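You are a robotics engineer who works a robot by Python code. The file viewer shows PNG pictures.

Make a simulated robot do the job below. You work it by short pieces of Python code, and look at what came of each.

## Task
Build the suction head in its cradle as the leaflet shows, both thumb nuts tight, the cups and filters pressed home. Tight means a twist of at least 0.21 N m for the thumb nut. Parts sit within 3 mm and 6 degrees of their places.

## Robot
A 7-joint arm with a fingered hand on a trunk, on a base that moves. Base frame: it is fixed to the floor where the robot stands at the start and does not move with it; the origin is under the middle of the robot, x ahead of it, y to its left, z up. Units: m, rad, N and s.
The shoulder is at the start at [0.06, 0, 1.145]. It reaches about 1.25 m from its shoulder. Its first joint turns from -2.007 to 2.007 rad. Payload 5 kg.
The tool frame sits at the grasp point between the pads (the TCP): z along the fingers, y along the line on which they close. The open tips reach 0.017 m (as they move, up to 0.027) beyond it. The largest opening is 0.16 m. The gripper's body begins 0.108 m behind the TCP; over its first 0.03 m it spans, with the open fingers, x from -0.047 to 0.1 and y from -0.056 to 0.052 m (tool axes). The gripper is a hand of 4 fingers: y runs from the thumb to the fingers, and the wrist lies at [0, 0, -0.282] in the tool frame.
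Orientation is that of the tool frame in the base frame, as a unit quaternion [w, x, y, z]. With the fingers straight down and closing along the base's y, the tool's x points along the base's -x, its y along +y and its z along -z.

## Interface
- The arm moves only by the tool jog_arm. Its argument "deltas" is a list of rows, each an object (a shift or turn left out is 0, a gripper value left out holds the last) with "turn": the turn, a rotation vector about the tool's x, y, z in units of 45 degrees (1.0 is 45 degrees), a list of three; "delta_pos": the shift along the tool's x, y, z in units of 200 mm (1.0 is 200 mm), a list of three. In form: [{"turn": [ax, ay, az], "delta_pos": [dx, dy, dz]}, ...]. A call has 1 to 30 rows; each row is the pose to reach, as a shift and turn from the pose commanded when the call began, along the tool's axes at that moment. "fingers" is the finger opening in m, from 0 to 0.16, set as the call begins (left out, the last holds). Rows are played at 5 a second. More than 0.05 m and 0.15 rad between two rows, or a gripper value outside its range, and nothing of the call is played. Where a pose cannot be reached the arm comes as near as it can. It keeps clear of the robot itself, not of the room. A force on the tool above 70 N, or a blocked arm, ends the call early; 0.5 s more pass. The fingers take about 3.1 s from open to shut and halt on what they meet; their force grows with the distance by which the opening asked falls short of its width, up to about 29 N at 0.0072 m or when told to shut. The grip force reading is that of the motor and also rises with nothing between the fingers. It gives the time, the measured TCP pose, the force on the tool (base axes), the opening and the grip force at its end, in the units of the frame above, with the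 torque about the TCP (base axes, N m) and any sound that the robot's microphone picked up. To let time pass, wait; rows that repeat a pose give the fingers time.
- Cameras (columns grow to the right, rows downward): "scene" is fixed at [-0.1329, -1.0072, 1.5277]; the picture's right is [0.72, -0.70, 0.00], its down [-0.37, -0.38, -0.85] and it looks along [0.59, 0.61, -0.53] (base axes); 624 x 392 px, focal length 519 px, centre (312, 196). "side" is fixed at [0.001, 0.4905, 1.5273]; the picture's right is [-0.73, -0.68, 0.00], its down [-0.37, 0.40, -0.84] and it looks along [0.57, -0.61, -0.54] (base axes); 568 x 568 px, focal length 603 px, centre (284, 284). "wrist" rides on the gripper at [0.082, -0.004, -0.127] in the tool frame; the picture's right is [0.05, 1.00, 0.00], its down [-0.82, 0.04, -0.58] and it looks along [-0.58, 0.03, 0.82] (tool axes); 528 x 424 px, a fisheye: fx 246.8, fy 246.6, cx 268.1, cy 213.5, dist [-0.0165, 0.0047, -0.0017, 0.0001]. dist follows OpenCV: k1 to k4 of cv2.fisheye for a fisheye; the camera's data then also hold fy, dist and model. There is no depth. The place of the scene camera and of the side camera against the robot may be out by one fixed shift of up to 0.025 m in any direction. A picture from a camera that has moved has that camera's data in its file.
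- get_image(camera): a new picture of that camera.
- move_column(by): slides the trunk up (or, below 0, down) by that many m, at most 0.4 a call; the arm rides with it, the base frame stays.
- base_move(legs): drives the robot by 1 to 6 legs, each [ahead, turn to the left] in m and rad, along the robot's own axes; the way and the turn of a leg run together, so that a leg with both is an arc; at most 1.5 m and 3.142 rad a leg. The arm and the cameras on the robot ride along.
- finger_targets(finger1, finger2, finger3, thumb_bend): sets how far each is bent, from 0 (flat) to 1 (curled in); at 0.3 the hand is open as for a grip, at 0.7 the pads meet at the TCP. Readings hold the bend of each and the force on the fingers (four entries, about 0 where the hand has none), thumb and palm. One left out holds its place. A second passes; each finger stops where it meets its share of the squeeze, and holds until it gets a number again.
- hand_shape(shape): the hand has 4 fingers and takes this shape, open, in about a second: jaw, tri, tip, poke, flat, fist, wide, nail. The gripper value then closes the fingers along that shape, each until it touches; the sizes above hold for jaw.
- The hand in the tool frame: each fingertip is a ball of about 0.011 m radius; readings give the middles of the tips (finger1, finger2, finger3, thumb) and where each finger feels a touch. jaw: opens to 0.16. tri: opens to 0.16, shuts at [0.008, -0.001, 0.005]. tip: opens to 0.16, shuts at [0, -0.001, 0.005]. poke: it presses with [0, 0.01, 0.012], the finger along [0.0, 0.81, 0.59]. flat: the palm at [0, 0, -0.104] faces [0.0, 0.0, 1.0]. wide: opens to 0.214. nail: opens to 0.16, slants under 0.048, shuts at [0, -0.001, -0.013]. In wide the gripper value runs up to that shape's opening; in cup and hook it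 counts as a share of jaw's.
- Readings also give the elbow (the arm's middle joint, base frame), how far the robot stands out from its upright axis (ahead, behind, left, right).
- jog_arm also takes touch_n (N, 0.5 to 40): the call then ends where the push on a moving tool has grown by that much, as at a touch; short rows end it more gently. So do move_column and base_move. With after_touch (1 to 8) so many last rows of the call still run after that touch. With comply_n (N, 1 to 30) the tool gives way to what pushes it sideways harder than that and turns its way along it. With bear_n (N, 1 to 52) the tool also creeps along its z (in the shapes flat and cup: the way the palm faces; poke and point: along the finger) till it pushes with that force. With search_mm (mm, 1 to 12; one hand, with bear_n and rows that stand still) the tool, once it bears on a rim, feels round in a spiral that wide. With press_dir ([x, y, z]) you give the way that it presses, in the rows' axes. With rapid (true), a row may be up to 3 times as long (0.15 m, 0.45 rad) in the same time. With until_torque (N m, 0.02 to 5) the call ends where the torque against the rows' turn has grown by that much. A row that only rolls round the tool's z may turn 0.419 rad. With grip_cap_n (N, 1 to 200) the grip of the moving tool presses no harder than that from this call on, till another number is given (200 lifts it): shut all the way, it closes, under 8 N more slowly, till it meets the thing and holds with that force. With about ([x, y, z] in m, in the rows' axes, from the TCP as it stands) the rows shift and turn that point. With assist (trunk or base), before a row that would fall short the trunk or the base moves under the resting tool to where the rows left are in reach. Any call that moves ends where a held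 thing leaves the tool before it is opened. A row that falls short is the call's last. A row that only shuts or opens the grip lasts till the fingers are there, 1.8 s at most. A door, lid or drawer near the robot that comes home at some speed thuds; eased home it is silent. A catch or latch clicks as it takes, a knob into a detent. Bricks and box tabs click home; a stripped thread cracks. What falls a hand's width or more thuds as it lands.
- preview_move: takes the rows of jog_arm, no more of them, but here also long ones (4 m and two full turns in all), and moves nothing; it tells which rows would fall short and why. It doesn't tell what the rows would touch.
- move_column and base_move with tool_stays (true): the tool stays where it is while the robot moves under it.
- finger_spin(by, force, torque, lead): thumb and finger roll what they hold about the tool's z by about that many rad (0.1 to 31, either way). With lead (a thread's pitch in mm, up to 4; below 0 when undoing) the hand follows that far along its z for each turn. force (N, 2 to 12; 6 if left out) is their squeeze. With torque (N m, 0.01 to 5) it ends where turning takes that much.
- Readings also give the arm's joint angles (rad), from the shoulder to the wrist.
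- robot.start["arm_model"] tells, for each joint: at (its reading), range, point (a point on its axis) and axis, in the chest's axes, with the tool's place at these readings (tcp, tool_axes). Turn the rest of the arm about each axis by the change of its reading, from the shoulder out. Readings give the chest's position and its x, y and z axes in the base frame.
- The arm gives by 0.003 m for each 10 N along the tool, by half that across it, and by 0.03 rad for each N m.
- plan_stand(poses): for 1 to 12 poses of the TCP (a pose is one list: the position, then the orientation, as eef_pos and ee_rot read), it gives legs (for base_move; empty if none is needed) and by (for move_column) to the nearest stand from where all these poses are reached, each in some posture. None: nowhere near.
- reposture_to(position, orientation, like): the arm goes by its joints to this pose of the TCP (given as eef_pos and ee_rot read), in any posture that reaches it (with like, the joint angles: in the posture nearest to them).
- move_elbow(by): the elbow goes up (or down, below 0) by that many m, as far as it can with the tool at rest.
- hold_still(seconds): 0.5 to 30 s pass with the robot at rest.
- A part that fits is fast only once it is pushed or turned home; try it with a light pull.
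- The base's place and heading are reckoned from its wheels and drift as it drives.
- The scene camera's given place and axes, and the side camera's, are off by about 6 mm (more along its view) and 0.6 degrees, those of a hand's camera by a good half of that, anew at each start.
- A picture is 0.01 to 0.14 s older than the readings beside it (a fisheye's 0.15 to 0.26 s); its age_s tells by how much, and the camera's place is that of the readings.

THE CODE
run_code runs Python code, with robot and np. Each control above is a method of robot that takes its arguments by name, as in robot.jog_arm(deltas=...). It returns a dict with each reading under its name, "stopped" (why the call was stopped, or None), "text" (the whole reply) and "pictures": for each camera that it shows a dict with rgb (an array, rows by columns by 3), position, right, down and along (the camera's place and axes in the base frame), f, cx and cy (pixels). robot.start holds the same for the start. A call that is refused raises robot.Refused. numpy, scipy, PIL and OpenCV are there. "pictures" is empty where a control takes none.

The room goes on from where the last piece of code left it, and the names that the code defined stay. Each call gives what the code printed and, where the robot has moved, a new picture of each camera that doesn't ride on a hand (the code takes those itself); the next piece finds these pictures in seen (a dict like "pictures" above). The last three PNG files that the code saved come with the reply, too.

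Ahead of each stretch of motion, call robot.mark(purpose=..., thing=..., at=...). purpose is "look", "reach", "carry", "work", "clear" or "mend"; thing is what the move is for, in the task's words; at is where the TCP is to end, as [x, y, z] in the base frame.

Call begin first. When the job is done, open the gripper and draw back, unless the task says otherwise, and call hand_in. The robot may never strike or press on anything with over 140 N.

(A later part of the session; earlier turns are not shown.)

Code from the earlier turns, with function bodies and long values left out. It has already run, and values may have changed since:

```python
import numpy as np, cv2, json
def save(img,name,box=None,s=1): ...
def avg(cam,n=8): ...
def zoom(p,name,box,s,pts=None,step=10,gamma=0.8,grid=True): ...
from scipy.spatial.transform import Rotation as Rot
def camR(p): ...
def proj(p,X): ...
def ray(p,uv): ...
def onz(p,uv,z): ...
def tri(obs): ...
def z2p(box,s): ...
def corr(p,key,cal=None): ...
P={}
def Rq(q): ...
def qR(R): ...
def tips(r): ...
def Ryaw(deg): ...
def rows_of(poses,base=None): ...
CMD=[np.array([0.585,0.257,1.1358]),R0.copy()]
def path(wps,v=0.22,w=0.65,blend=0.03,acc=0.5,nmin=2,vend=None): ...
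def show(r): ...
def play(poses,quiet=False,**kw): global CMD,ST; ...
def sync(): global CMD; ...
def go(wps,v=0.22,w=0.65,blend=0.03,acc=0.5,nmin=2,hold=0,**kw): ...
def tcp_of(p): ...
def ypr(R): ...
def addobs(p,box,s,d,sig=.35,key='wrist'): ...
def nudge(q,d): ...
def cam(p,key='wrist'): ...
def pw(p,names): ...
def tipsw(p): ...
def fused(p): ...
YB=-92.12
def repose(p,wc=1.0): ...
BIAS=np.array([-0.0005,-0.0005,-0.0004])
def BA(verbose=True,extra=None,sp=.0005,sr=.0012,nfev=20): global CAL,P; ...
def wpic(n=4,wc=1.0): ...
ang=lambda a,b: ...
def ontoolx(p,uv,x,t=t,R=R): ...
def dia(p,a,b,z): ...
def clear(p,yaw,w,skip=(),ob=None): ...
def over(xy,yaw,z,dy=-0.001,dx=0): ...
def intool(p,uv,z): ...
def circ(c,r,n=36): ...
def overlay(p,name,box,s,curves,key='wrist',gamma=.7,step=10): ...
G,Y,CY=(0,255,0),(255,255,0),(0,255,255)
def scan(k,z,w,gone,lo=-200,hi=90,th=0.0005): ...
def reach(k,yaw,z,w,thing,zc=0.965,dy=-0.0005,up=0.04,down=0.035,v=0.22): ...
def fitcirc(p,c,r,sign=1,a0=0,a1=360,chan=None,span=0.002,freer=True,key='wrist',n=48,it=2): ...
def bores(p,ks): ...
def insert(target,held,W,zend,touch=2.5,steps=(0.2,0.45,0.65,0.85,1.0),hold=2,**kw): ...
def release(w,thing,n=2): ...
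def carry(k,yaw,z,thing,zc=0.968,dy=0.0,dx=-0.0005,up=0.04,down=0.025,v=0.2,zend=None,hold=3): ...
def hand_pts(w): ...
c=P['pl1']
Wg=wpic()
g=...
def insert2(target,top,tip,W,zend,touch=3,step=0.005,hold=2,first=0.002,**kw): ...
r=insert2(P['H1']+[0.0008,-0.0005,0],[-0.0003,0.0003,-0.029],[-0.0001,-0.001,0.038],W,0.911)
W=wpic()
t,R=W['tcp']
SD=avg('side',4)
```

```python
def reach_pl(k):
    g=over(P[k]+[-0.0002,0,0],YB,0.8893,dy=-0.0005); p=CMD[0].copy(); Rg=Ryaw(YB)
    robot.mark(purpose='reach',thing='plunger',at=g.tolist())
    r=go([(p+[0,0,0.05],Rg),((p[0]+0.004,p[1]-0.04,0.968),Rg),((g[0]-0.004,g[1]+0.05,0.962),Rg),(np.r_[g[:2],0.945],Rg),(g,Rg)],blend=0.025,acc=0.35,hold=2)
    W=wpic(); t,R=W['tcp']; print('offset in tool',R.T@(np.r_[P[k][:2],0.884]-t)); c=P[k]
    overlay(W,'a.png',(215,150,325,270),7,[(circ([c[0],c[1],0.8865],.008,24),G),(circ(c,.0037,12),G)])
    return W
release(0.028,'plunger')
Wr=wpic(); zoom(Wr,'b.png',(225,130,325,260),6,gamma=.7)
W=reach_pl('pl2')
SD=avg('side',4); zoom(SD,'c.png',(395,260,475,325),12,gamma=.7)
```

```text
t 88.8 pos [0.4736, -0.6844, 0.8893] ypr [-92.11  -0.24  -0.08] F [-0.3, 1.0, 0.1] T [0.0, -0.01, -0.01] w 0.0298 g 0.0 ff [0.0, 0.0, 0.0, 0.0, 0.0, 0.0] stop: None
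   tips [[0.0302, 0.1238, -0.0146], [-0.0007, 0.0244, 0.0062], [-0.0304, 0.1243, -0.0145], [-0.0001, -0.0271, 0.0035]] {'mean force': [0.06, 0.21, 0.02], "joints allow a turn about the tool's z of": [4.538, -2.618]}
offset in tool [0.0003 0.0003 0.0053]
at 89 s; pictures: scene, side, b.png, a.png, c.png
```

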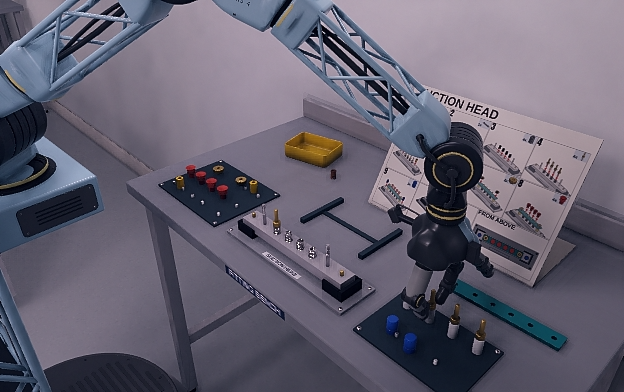

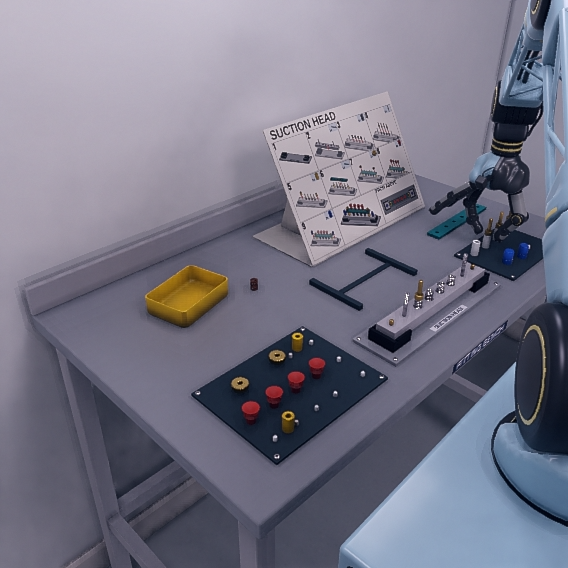

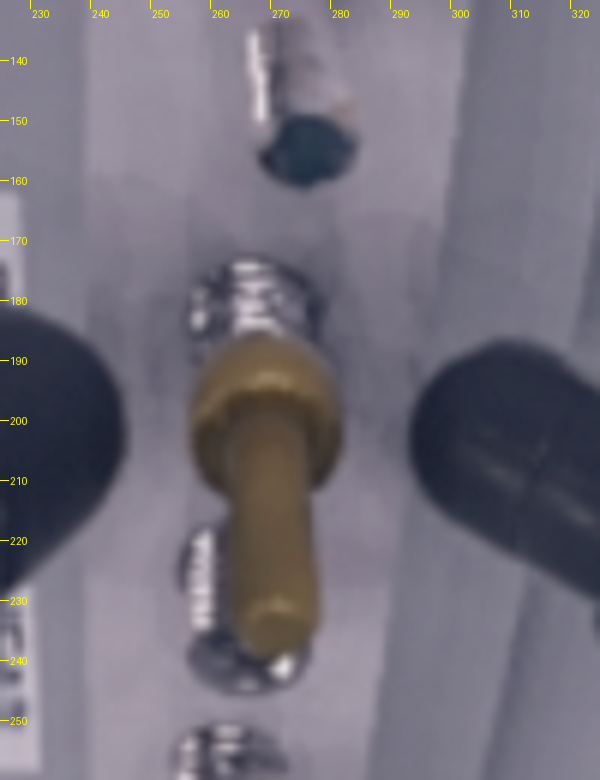

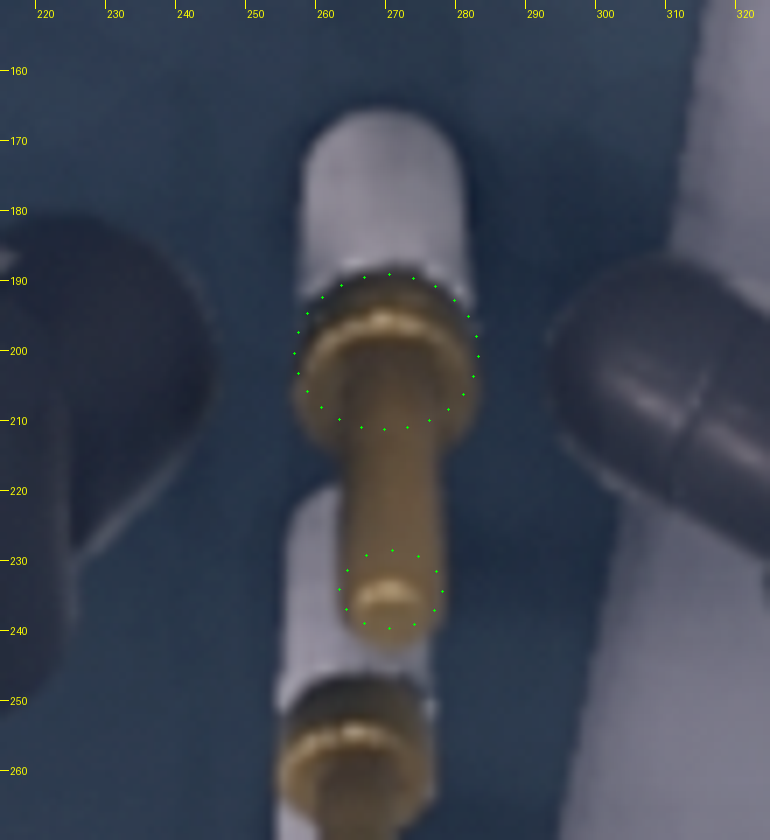

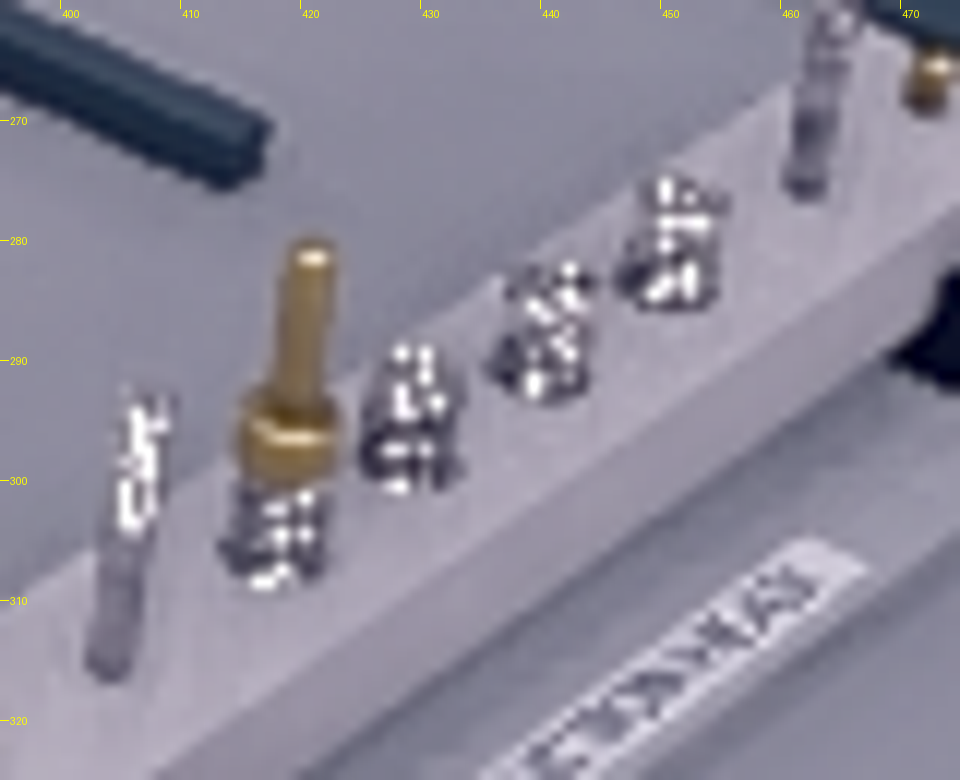

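```python
def grip(cap=10,shift=(0,0,0),n=3):
    return play([(CMD[0]+np.array(shift),CMD[1])]*n,fingers=0.0,grip_cap_n=cap)
def carry_pl(k):
    p=CMD[0].copy(); g=over(P[k],YB,0.948,dy=-0.0003,dx=-0.0003); Rg=Ryaw(YB)
    robot.mark(purpose='carry',thing='plunger into spring '+k[1],at=[g[0],g[1],0.911])
    r=go([(p+[0,0,0.075],Rg),((p[0]-0.003,p[1]+0.05,0.983),Rg),((g[0]+0.004,g[1]-0.025,0.983),Rg),(g+[0,0,0.025],Rg),(g,Rg)],v=0.2,acc=0.3,blend=0.025,hold=3)
    W=wpic(); t,R=W['tcp']; print(t); SC=avg('scene',4); SD=avg('side',4)
    ax=lambda z,r:circ(t+R@[0,0,z],r,24)
    cur=[(circ(np.r_[P[k][:2],0.9012],.0078),G),(circ(P[k],.0084),G),(ax(0.0026,.008),Y),(ax(-0.029,.0037),Y),(ax(0.038,.0037),CY),(circ(P['SLt'],.004),G),(circ(P['NL'],.004),G)]
    overlay(W,'a.png',(235,70,305,250),7,cur)
    u=proj(cam(SC,'scene'),t)[0].astype(int); overlay(SC,'b.png',(u[0]-20,u[1]-20,u[0]+20,u[1]+35),15,cur,key='scene')
    u=proj(cam(SD,'side'),t)[0].astype(int); overlay(SD,'c.png',(u[0]-25,u[1]-22,u[0]+20,u[1]+38),15,cur,key='side')
    return W
r=grip(shift=(0,-0.0009,0))
if r['gripper_force']>3: W=carry_pl('H2')
```

```text
t 90.6 pos [0.4751, -0.6837, 0.8883] ypr [-92.11  -0.16   0.  ] F [1.8, -1.3, -0.7] T [0.01, 0.0, 0.02] w 0.013 g 9.9 ff [0.0, 8.7, 0.0, 0.0, 7.2, 0.1] stop: None
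   tips [[0.03, 0.1097, -0.005], [-0.0004, 0.0153, 0.006], [-0.0302, 0.1099, -0.0042], [0.0005, -0.0203, 0.0045]] {'mean force': [1.14, 0.13, 0.24], 'touch': [None, [0.0003, 0.0069, 0.0056], None, [0.0002, -0.0087, 0.004]], "joints allow a turn about the tool's z of": [4.538, -2.618]}
t 94.1 pos [0.4306, -0.3661, 0.9484] ypr [-92.11  -0.24  -0.08] F [-0.1, -0.3, -0.4] T [0.02, 0.02, 0.01] w 0.0131 g 10.3 ff [0.0, 8.9, 0.0, 0.1, 8.9, 0.1] stop: None
   tips [[0.0299, 0.0953, 0.0034], [-0.0004, 0.0153, 0.006], [-0.03, 0.0939, 0.0042], [-0.0002, -0.0195, 0.0038]] {'mean force': [0.3, 0.15, -0.45], 'touch': [None, [0.0, 0.0064, 0.006], None, [0.0, -0.0094, 0.0043]], "joints allow a turn about the tool's z of": [4.712, -3.316]}
[ 0.4306 -0.3664  0.9481]
at 94 s; pictures: scene, side, a.png, b.png, c.png
```

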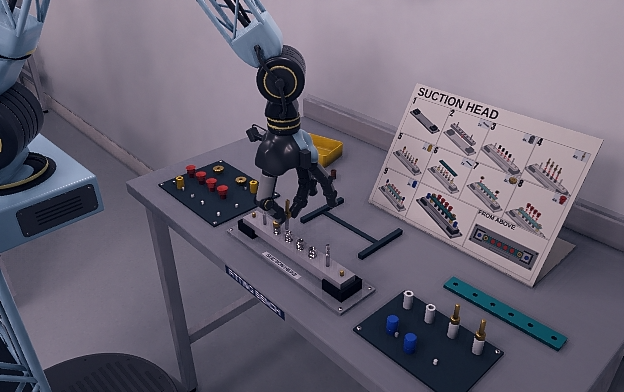

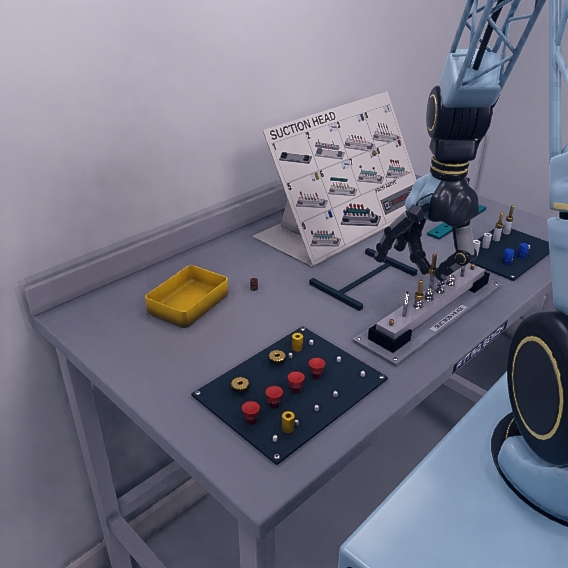

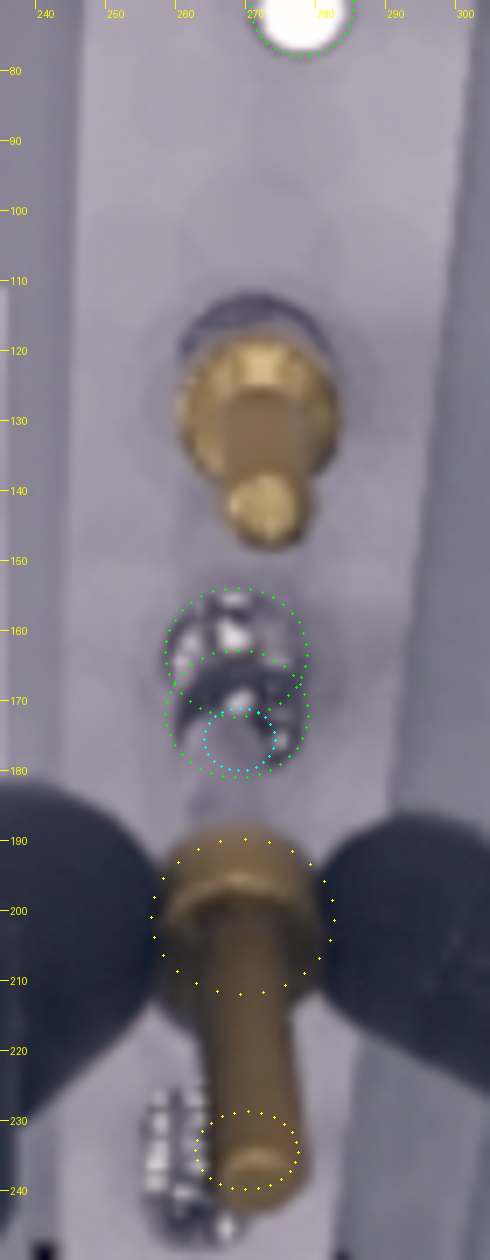

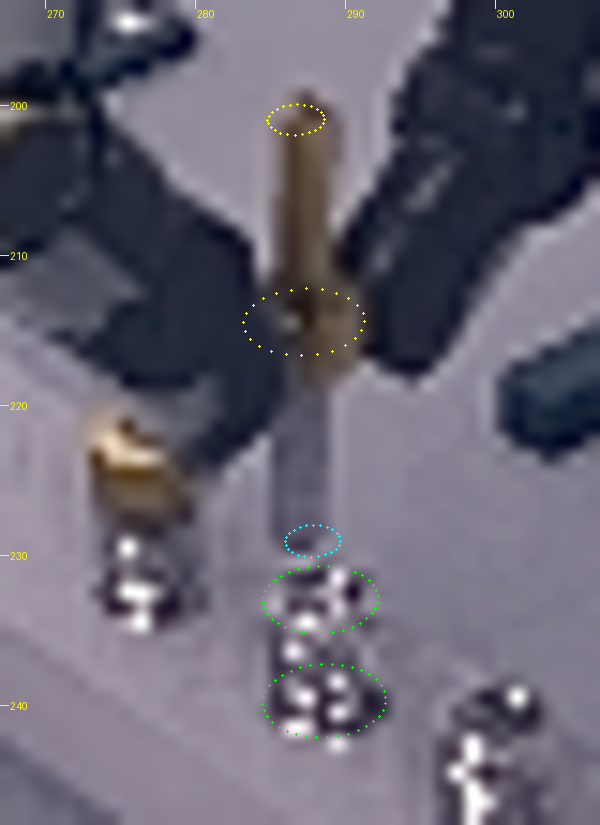

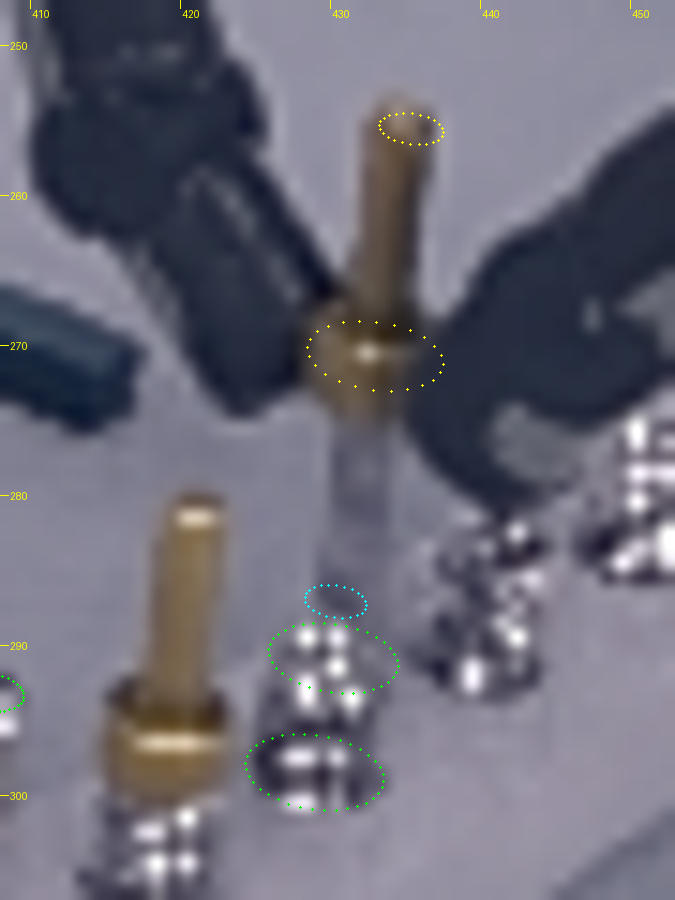

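```python
r=insert2(P['H2']+[0.0002,-0.0003,0],[-0.0008,0.0011,-0.030],[-0.0003,-0.0022,0.037],W,0.9105)
W=wpic(); t,R=W['tcp']; print(t); SD=avg('side',4)
overlay(W,'a.png',(225,130,325,260),7,[(circ(P['H2'],.0084),G)])
zoom(SD,'c.png',(405,255,465,320),12,gamma=.7)
```

```text
corr mm [ 0.34 -1.31] tilt deg [-0.28 -2.89  0.  ] dz 0.0376
t 96.5 pos [0.4327, -0.3691, 0.9109] ypr [-92.19  -0.19   3.  ] F [0.1, 0.1, 0.6] T [0.0, -0.01, -0.02] w 0.0133 g 10.3 ff [0.0, 9.0, 0.0, 0.0, 8.9, 0.1] stop: None
   tips [[0.0299, 0.0953, 0.0034], [-0.0004, 0.0153, 0.006], [-0.03, 0.0939, 0.0042], [-0.0002, -0.0195, 0.0038]] {'mean force': [0.28, 0.37, -0.22], 'touch': [None, [-0.0002, 0.0072, 0.0063], None, [0.0, -0.0083, 0.0037]], "joints allow a turn about the tool's z of": [4.712, -3.316]}
[ 0.4312 -0.3686  0.9108]
at 97 s; pictures: scene, side, a.png, c.png
```

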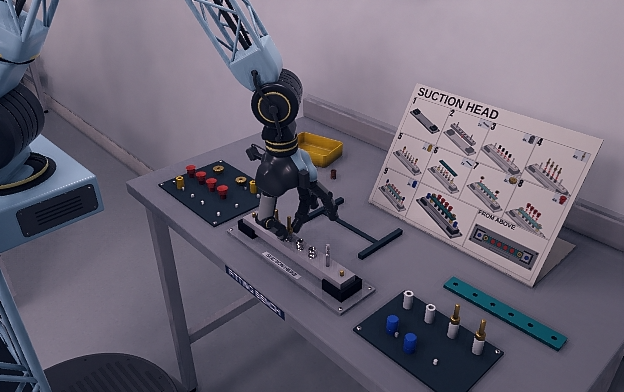

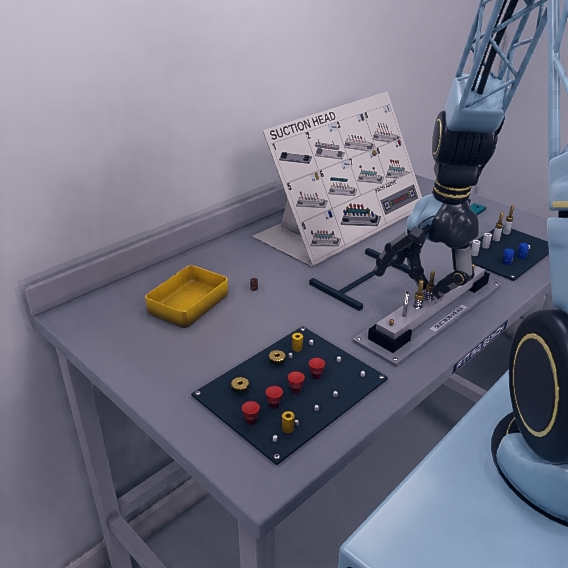

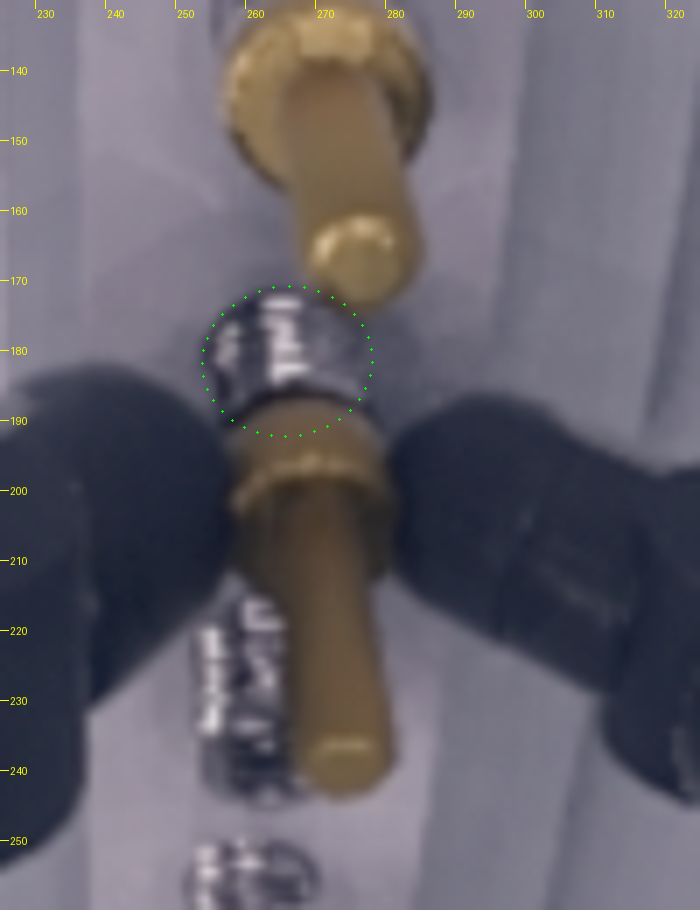

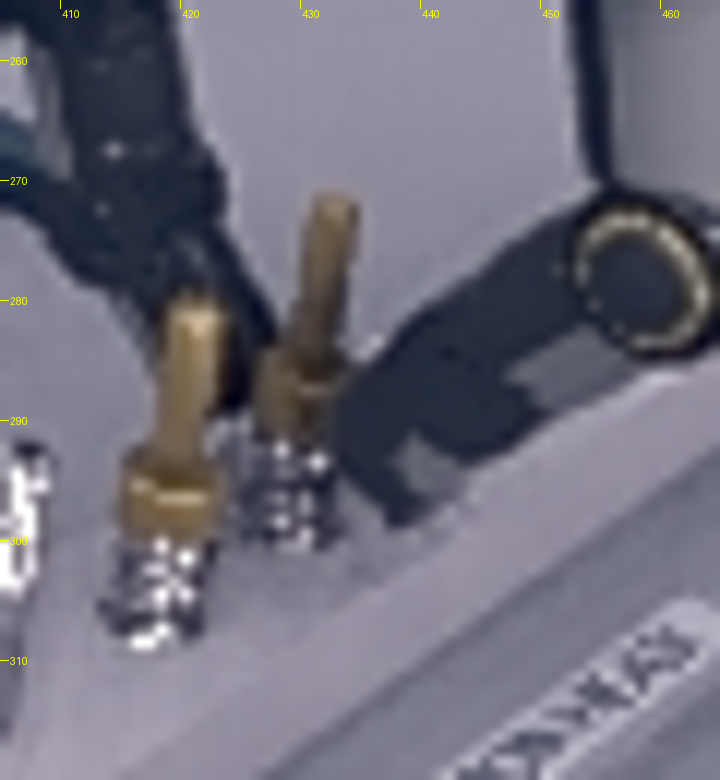

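```python
def Rt(yaw,a=-2.7): return Ryaw(yaw)@Rot.from_euler('x',a,degrees=True).as_matrix()
def overR(X,R,held):  # commanded TCP that puts the tool point `held` at X
    return np.array(X,float)-R@np.array(held,float)-BIAS
def reach_pl(k):
    Rg=Rt(YB); g=overR(np.r_[P[k][:2],0.884]+[-0.0002,-0.0004,0],Rg,[0,-0.0008,0.005]); p=CMD[0].copy()
    robot.mark(purpose='reach',thing='plunger',at=g.tolist())
    r=go([(p+[0,0,0.05],Rg),((p[0]+0.004,p[1]-0.04,0.968),Rg),((g[0]-0.004,g[1]+0.05,0.962),Rg),(np.r_[g[:2],0.945],Rg),(g,Rg)],blend=0.025,acc=0.35,hold=3)
    W=wpic(); t,R=W['tcp']; print('offset in tool',R.T@(np.r_[P[k][:2],0.884]-t)); c=P[k]
    overlay(W,'a.png',(215,150,325,270),7,[(circ([c[0],c[1],0.8865],.008,24),G),(circ(c,.0037,12),G)])
    return W
def carry_pl(k):
    p=CMD[0].copy(); Rg=Rt(YB); g=overR(np.r_[P[k][:2],0.943],Rg,[-0.0003,-0.0006,0.005])
    robot.mark(purpose='carry',thing='plunger into spring '+k[1],at=[g[0],g[1],0.911])
    r=go([(p+[0,0,0.075],Rg),((p[0]-0.003,p[1]+0.05,0.983),Rg),((g[0]+0.004,g[1]-0.025,0.983),Rg),(g+[0,0,0.025],Rg),(g,Rg)],v=0.2,acc=0.3,blend=0.025,hold=3)
    W=wpic(); t,R=W['tcp']; print(t); SC=avg('scene',4); SD=avg('side',4)
    c=t+R@[-0.0003,-0.0006,0.005]; ax=lambda z,r:circ(c+[0,0,z],r,24)
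    for z in(0.034,-0.033): print('axis in tool',R.T@(c+[0,0,z]-t),proj(cam(W),c+[0,0,z]))
    cur=[(circ(np.r_[P[k][:2],0.9012],.0078),G),(circ(P[k],.0084),G),(ax(0.0025,.008),Y),(ax(0.034,.0037),Y),(ax(-0.033,.0037),CY),(circ(P['SLt'],.004),G),(circ(P['NL'],.004),G)]
    overlay(W,'a.png',(235,100,305,250),8,cur)
    u=proj(cam(SC,'scene'),t)[0].astype(int); overlay(SC,'b.png',(u[0]-20,u[1]-20,u[0]+20,u[1]+35),15,cur,key='scene')
    u=proj(cam(SD,'side'),t)[0].astype(int); overlay(SD,'c.png',(u[0]-25,u[1]-22,u[0]+20,u[1]+38),15,cur,key='side')
    return W
release(0.028,'plunger')
W=reach_pl('pl3')
SD=avg('side',4); zoom(SD,'c.png',(395,260,475,325),10,gamma=.7)
```

```text
t 101.8 pos [0.4725, -0.7322, 0.8909] ypr [-92.03  -0.12   2.6 ] F [0.3, 0.6, -0.1] T [0.01, 0.01, -0.01] w 0.0288 g 0.0 ff [0.0, 0.0, 0.0, 0.0, 0.0, 0.0] stop: None
   tips [[0.03, 0.1221, -0.0135], [0.0005, 0.0249, 0.0058], [-0.0297, 0.1252, -0.0145], [0.0001, -0.0275, 0.0034]] {'mean force': [-0.26, -0.02, -0.18], "joints allow a turn about the tool's z of": [4.538, -2.443]}
offset in tool [ 0.0002 -0.0001  0.0064]
at 102 s; pictures: scene, side, a.png, c.png
```

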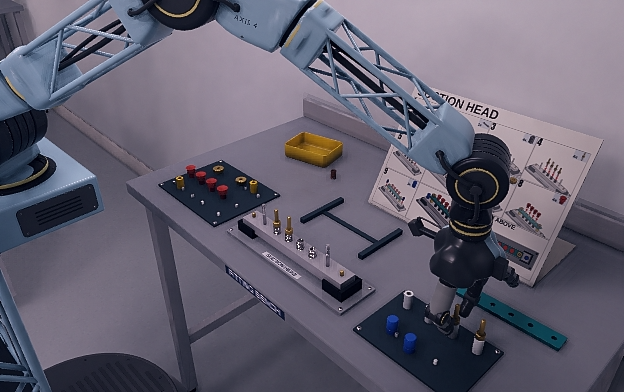

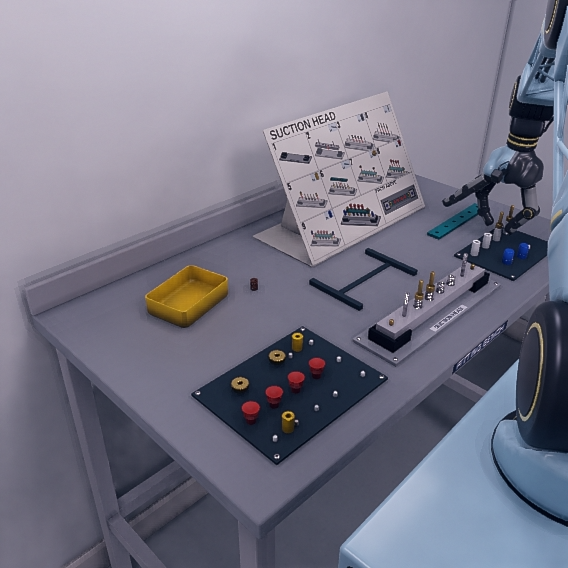

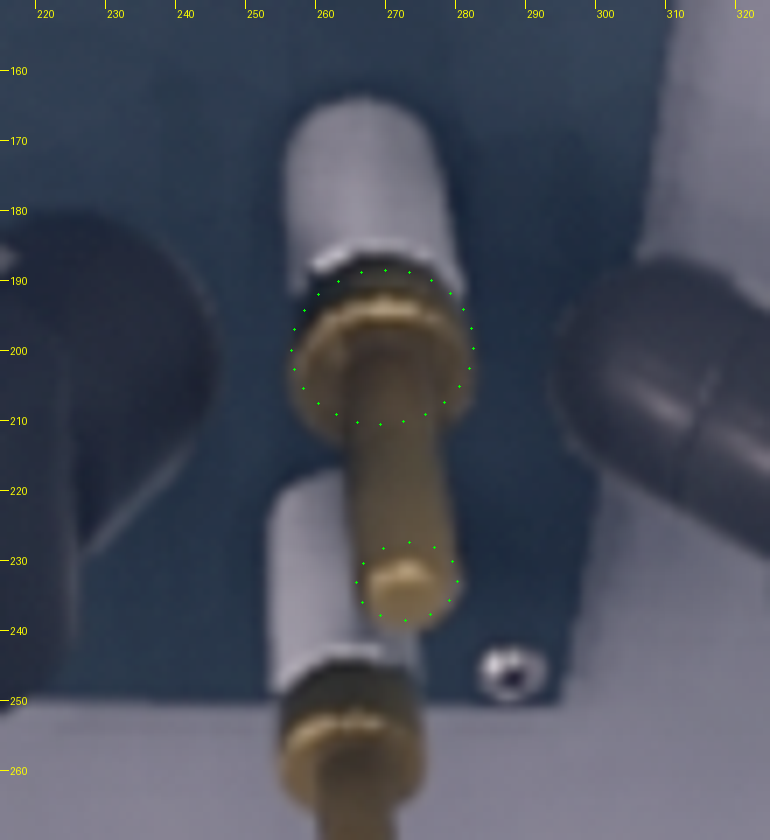

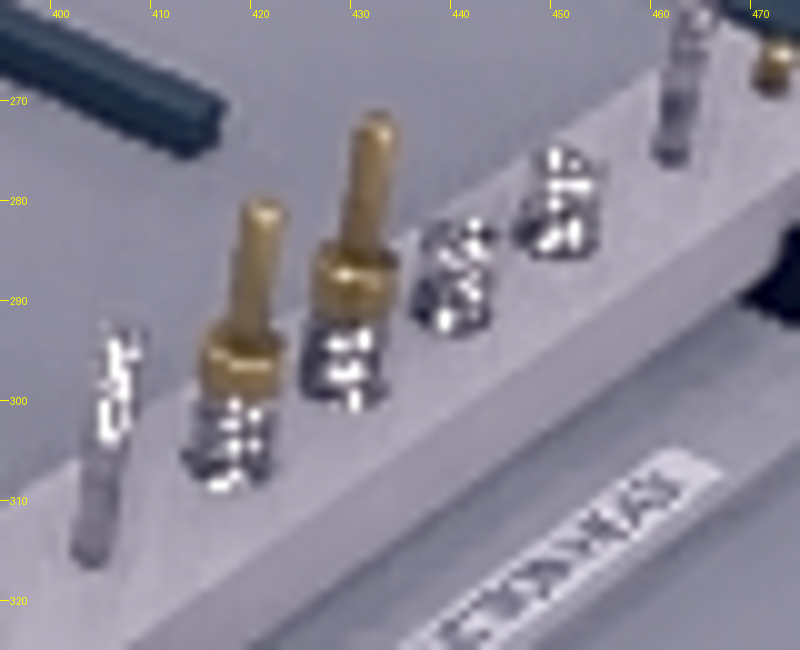

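```python
r=grip()
if r['gripper_force']>3: W=carry_pl('H3')
```

```text
t 103.8 pos [0.4727, -0.7324, 0.8905] ypr [-92.03  -0.12   2.6 ] F [0.1, -0.3, -0.4] T [-0.01, 0.01, -0.01] w 0.0126 g 10.4 ff [0.1, 8.2, 0.1, 0.1, 8.4, 0.0] stop: None
   tips [[0.0299, 0.1041, -0.0003], [0.0, 0.0164, 0.0064], [-0.0304, 0.104, 0.0004], [-0.0002, -0.0177, 0.004]] {'mean force': [-0.01, 0.25, 0.19], 'touch': [None, [-0.0001, 0.0074, 0.0047], None, [-0.0007, -0.0076, 0.0042]], "joints allow a turn about the tool's z of": [4.538, -2.443]}
t 107.6 pos [0.4296, -0.4034, 0.9481] ypr [-92.03  -0.12   2.6 ] F [0.2, 0.3, -0.6] T [0.0, 0.01, -0.01] w 0.0126 g 9.4 ff [0.1, 8.3, 0.0, 0.0, 8.3, 0.1] stop: None
   tips [[0.0297, 0.0935, 0.0047], [0.0, 0.0164, 0.0064], [-0.0301, 0.0947, 0.0042], [-0.0002, -0.0177, 0.004]] {'mean force': [0.35, 0.15, -0.61], 'touch': [None, [-0.0005, 0.0071, 0.0064], None, [-0.0003, -0.0081, 0.0047]], "joints allow a turn about the tool's z of": [4.887, -3.142]}
[ 0.4293 -0.403   0.9485]
axis in tool [-0.0004  0.001  -0.029 ] [[272.118 235.135]]
axis in tool [-0.0002 -0.0021  0.038 ] [[266.3533 175.8266]]
at 108 s; pictures: scene, side, a.png, b.png, c.png
```

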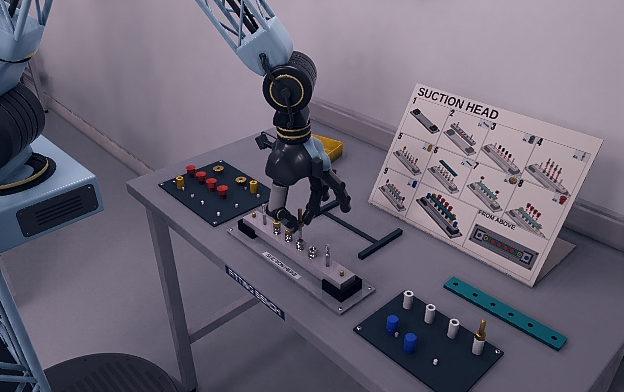

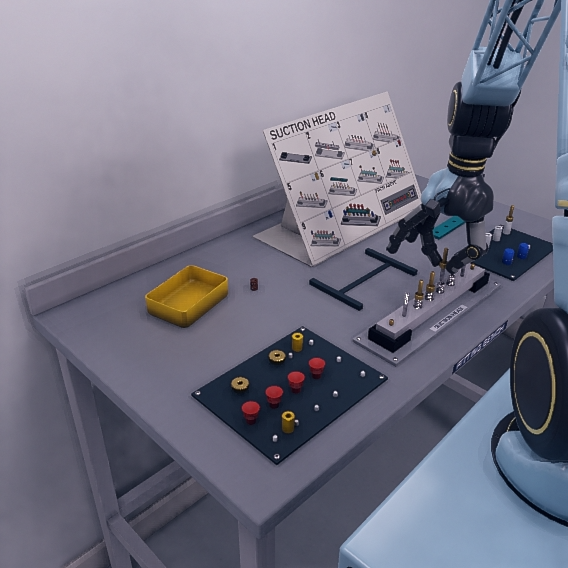

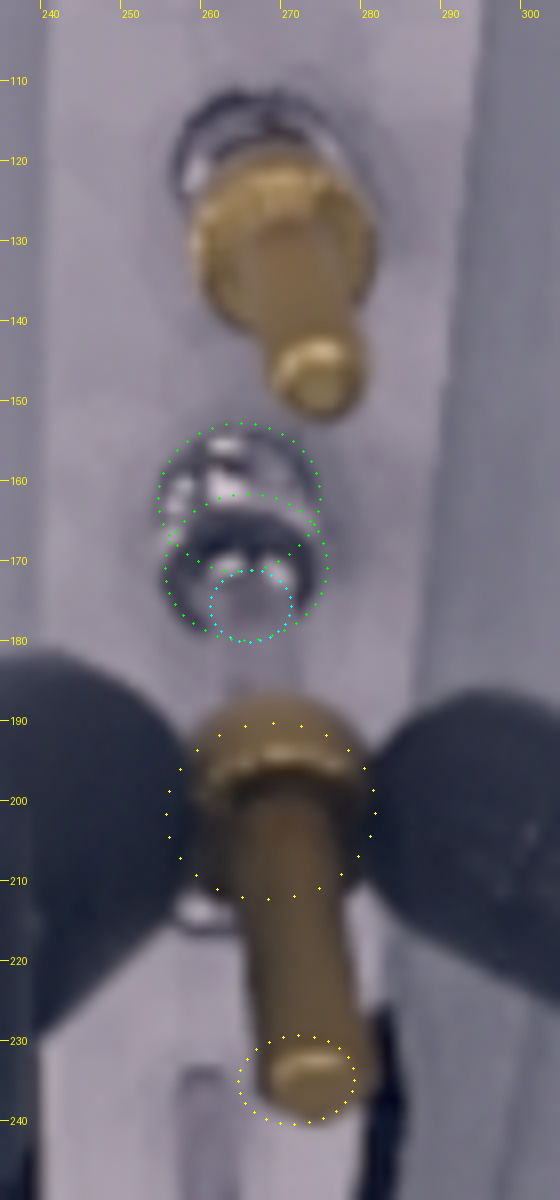

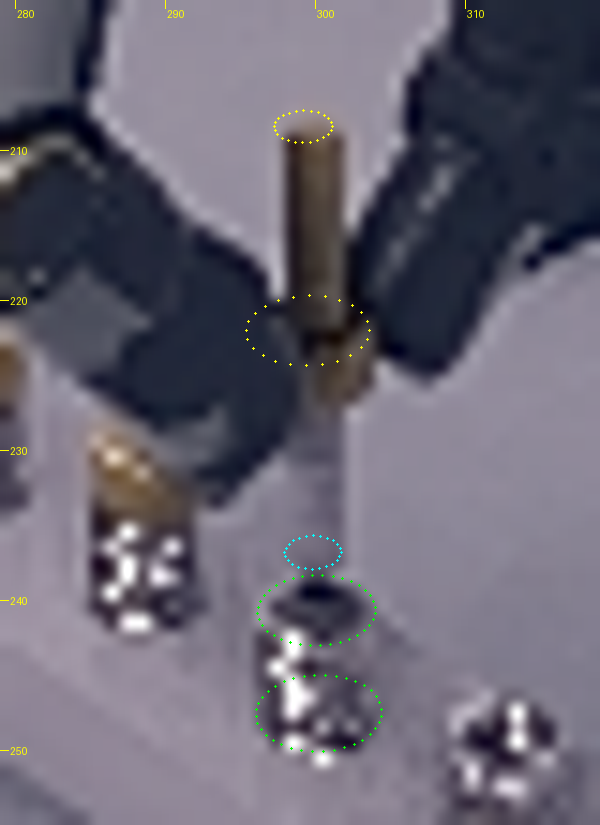

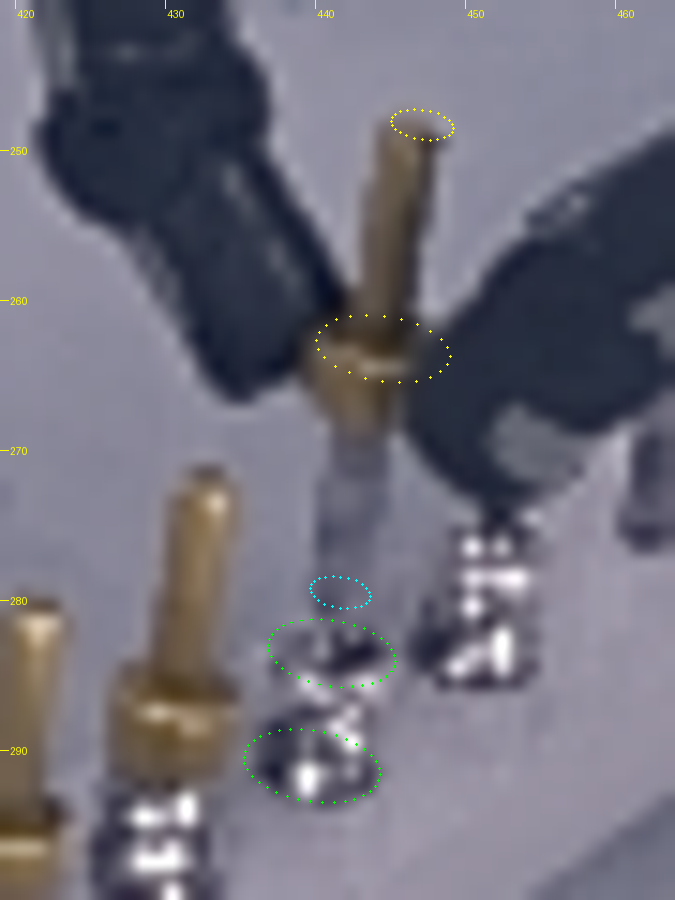

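```python
r=insert2(P['H3']+[-0.0005,-0.0003,0],[-0.0003,0.0021,-0.028],[-0.0003,-0.0019,0.039],W,0.9113)
W=wpic(); t,R=W['tcp']; print(t); SD=avg('side',4)
overlay(W,'a.png',(225,130,325,260),6,[(circ(P['H3'],.0084),G)])
zoom(SD,'c.png',(410,250,470,315),10,gamma=.7)
```

```text
corr mm [-1.31 -0.77] tilt deg [ 0.11 -0.79  0.  ] dz 0.0372
t 110.1 pos [0.4275, -0.404, 0.9121] ypr [-92.03  -0.02   3.49] F [1.0, 0.8, -0.4] T [-0.02, -0.03, 0.03] w 0.0124 g 10.1 ff [0.1, 8.9, 0.0, 0.0, 7.8, 0.0] stop: None
   tips [[0.0297, 0.0935, 0.0047], [0.0, 0.0164, 0.0064], [-0.0301, 0.0947, 0.0042], [-0.0002, -0.0177, 0.004]] {'mean force': [1.17, -0.31, 0.02], 'touch': [None, [0.0, 0.0079, 0.0061], None, [0.0004, -0.0083, 0.0038]], "joints allow a turn about the tool's z of": [4.887, -3.142]}
[ 0.4274 -0.4042  0.9118]
at 110 s; pictures: scene, side, a.png, c.png
```

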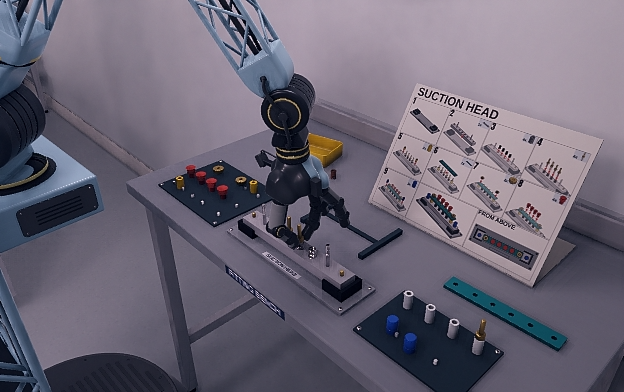

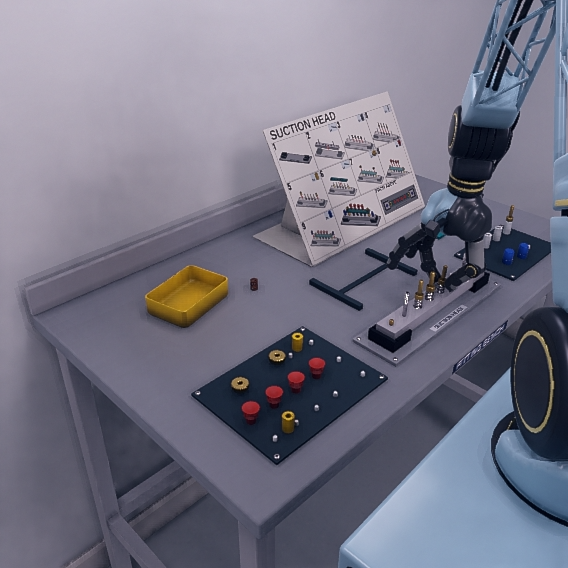

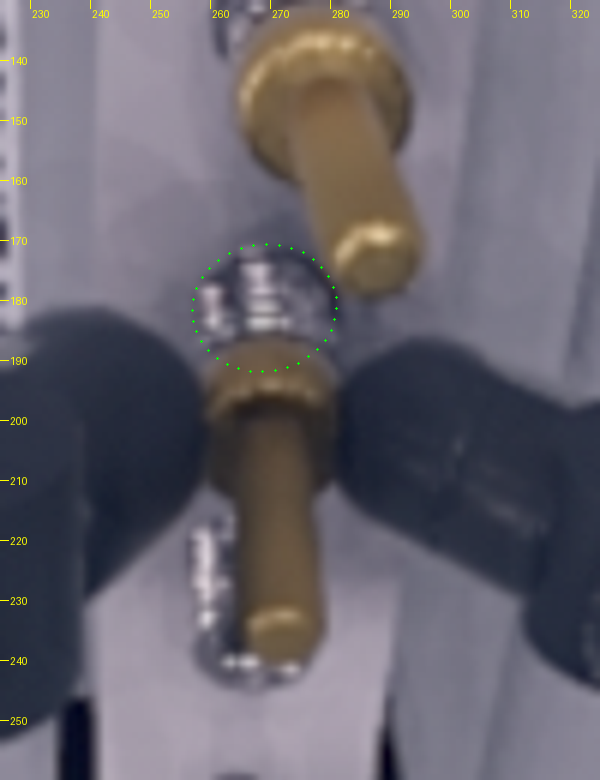

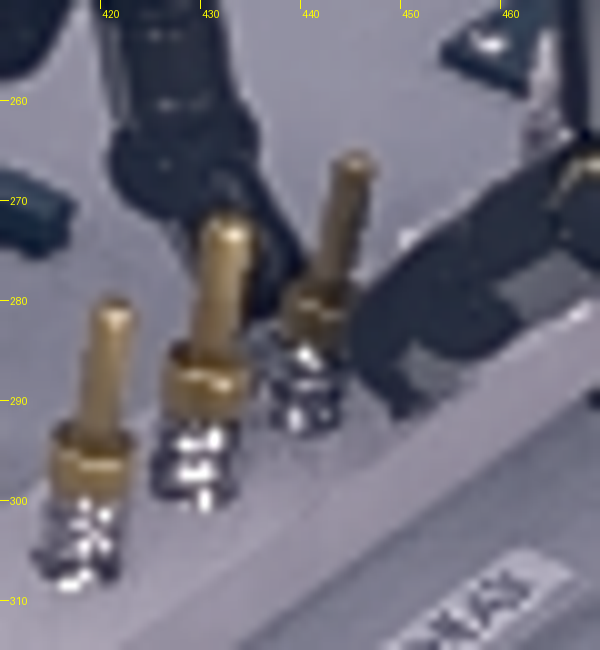

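```python
release(0.028,'plunger')
W=reach_pl('pl4')
SD=avg('side',4); SC=avg('scene',4)
cur=[(circ(np.r_[P['H%d'%i][:2],0.9395],.0037,16),G) for i in range(1,5)]+[(circ(np.r_[P['H%d'%i][:2],0.9075],.008,24),G) for i in range(1,5)]
overlay(SD,'c.png',(395,250,475,325),12,cur,key='side'); overlay(SC,'b.png',(255,195,335,270),12,cur,key='scene')
```

```text
t 115.3 pos [0.4686, -0.7801, 0.8916] ypr [-92.11  -0.11   2.76] F [0.7, 0.6, 0.8] T [0.03, -0.01, 0.02] w 0.0271 g 0.1 ff [0.0, 0.1, 0.1, 0.1, 0.0, 0.0] stop: None
   tips [[0.0298, 0.1245, -0.0143], [0.0001, 0.0253, 0.0059], [-0.0298, 0.1244, -0.0138], [-0.0003, -0.0259, 0.0041]] {'mean force': [0.12, -0.24, -0.16], "joints allow a turn about the tool's z of": [4.538, -2.269]}
offset in tool [0.0004 0.001  0.0068]
at 115 s; pictures: scene, side, a.png, c.png, b.png
```

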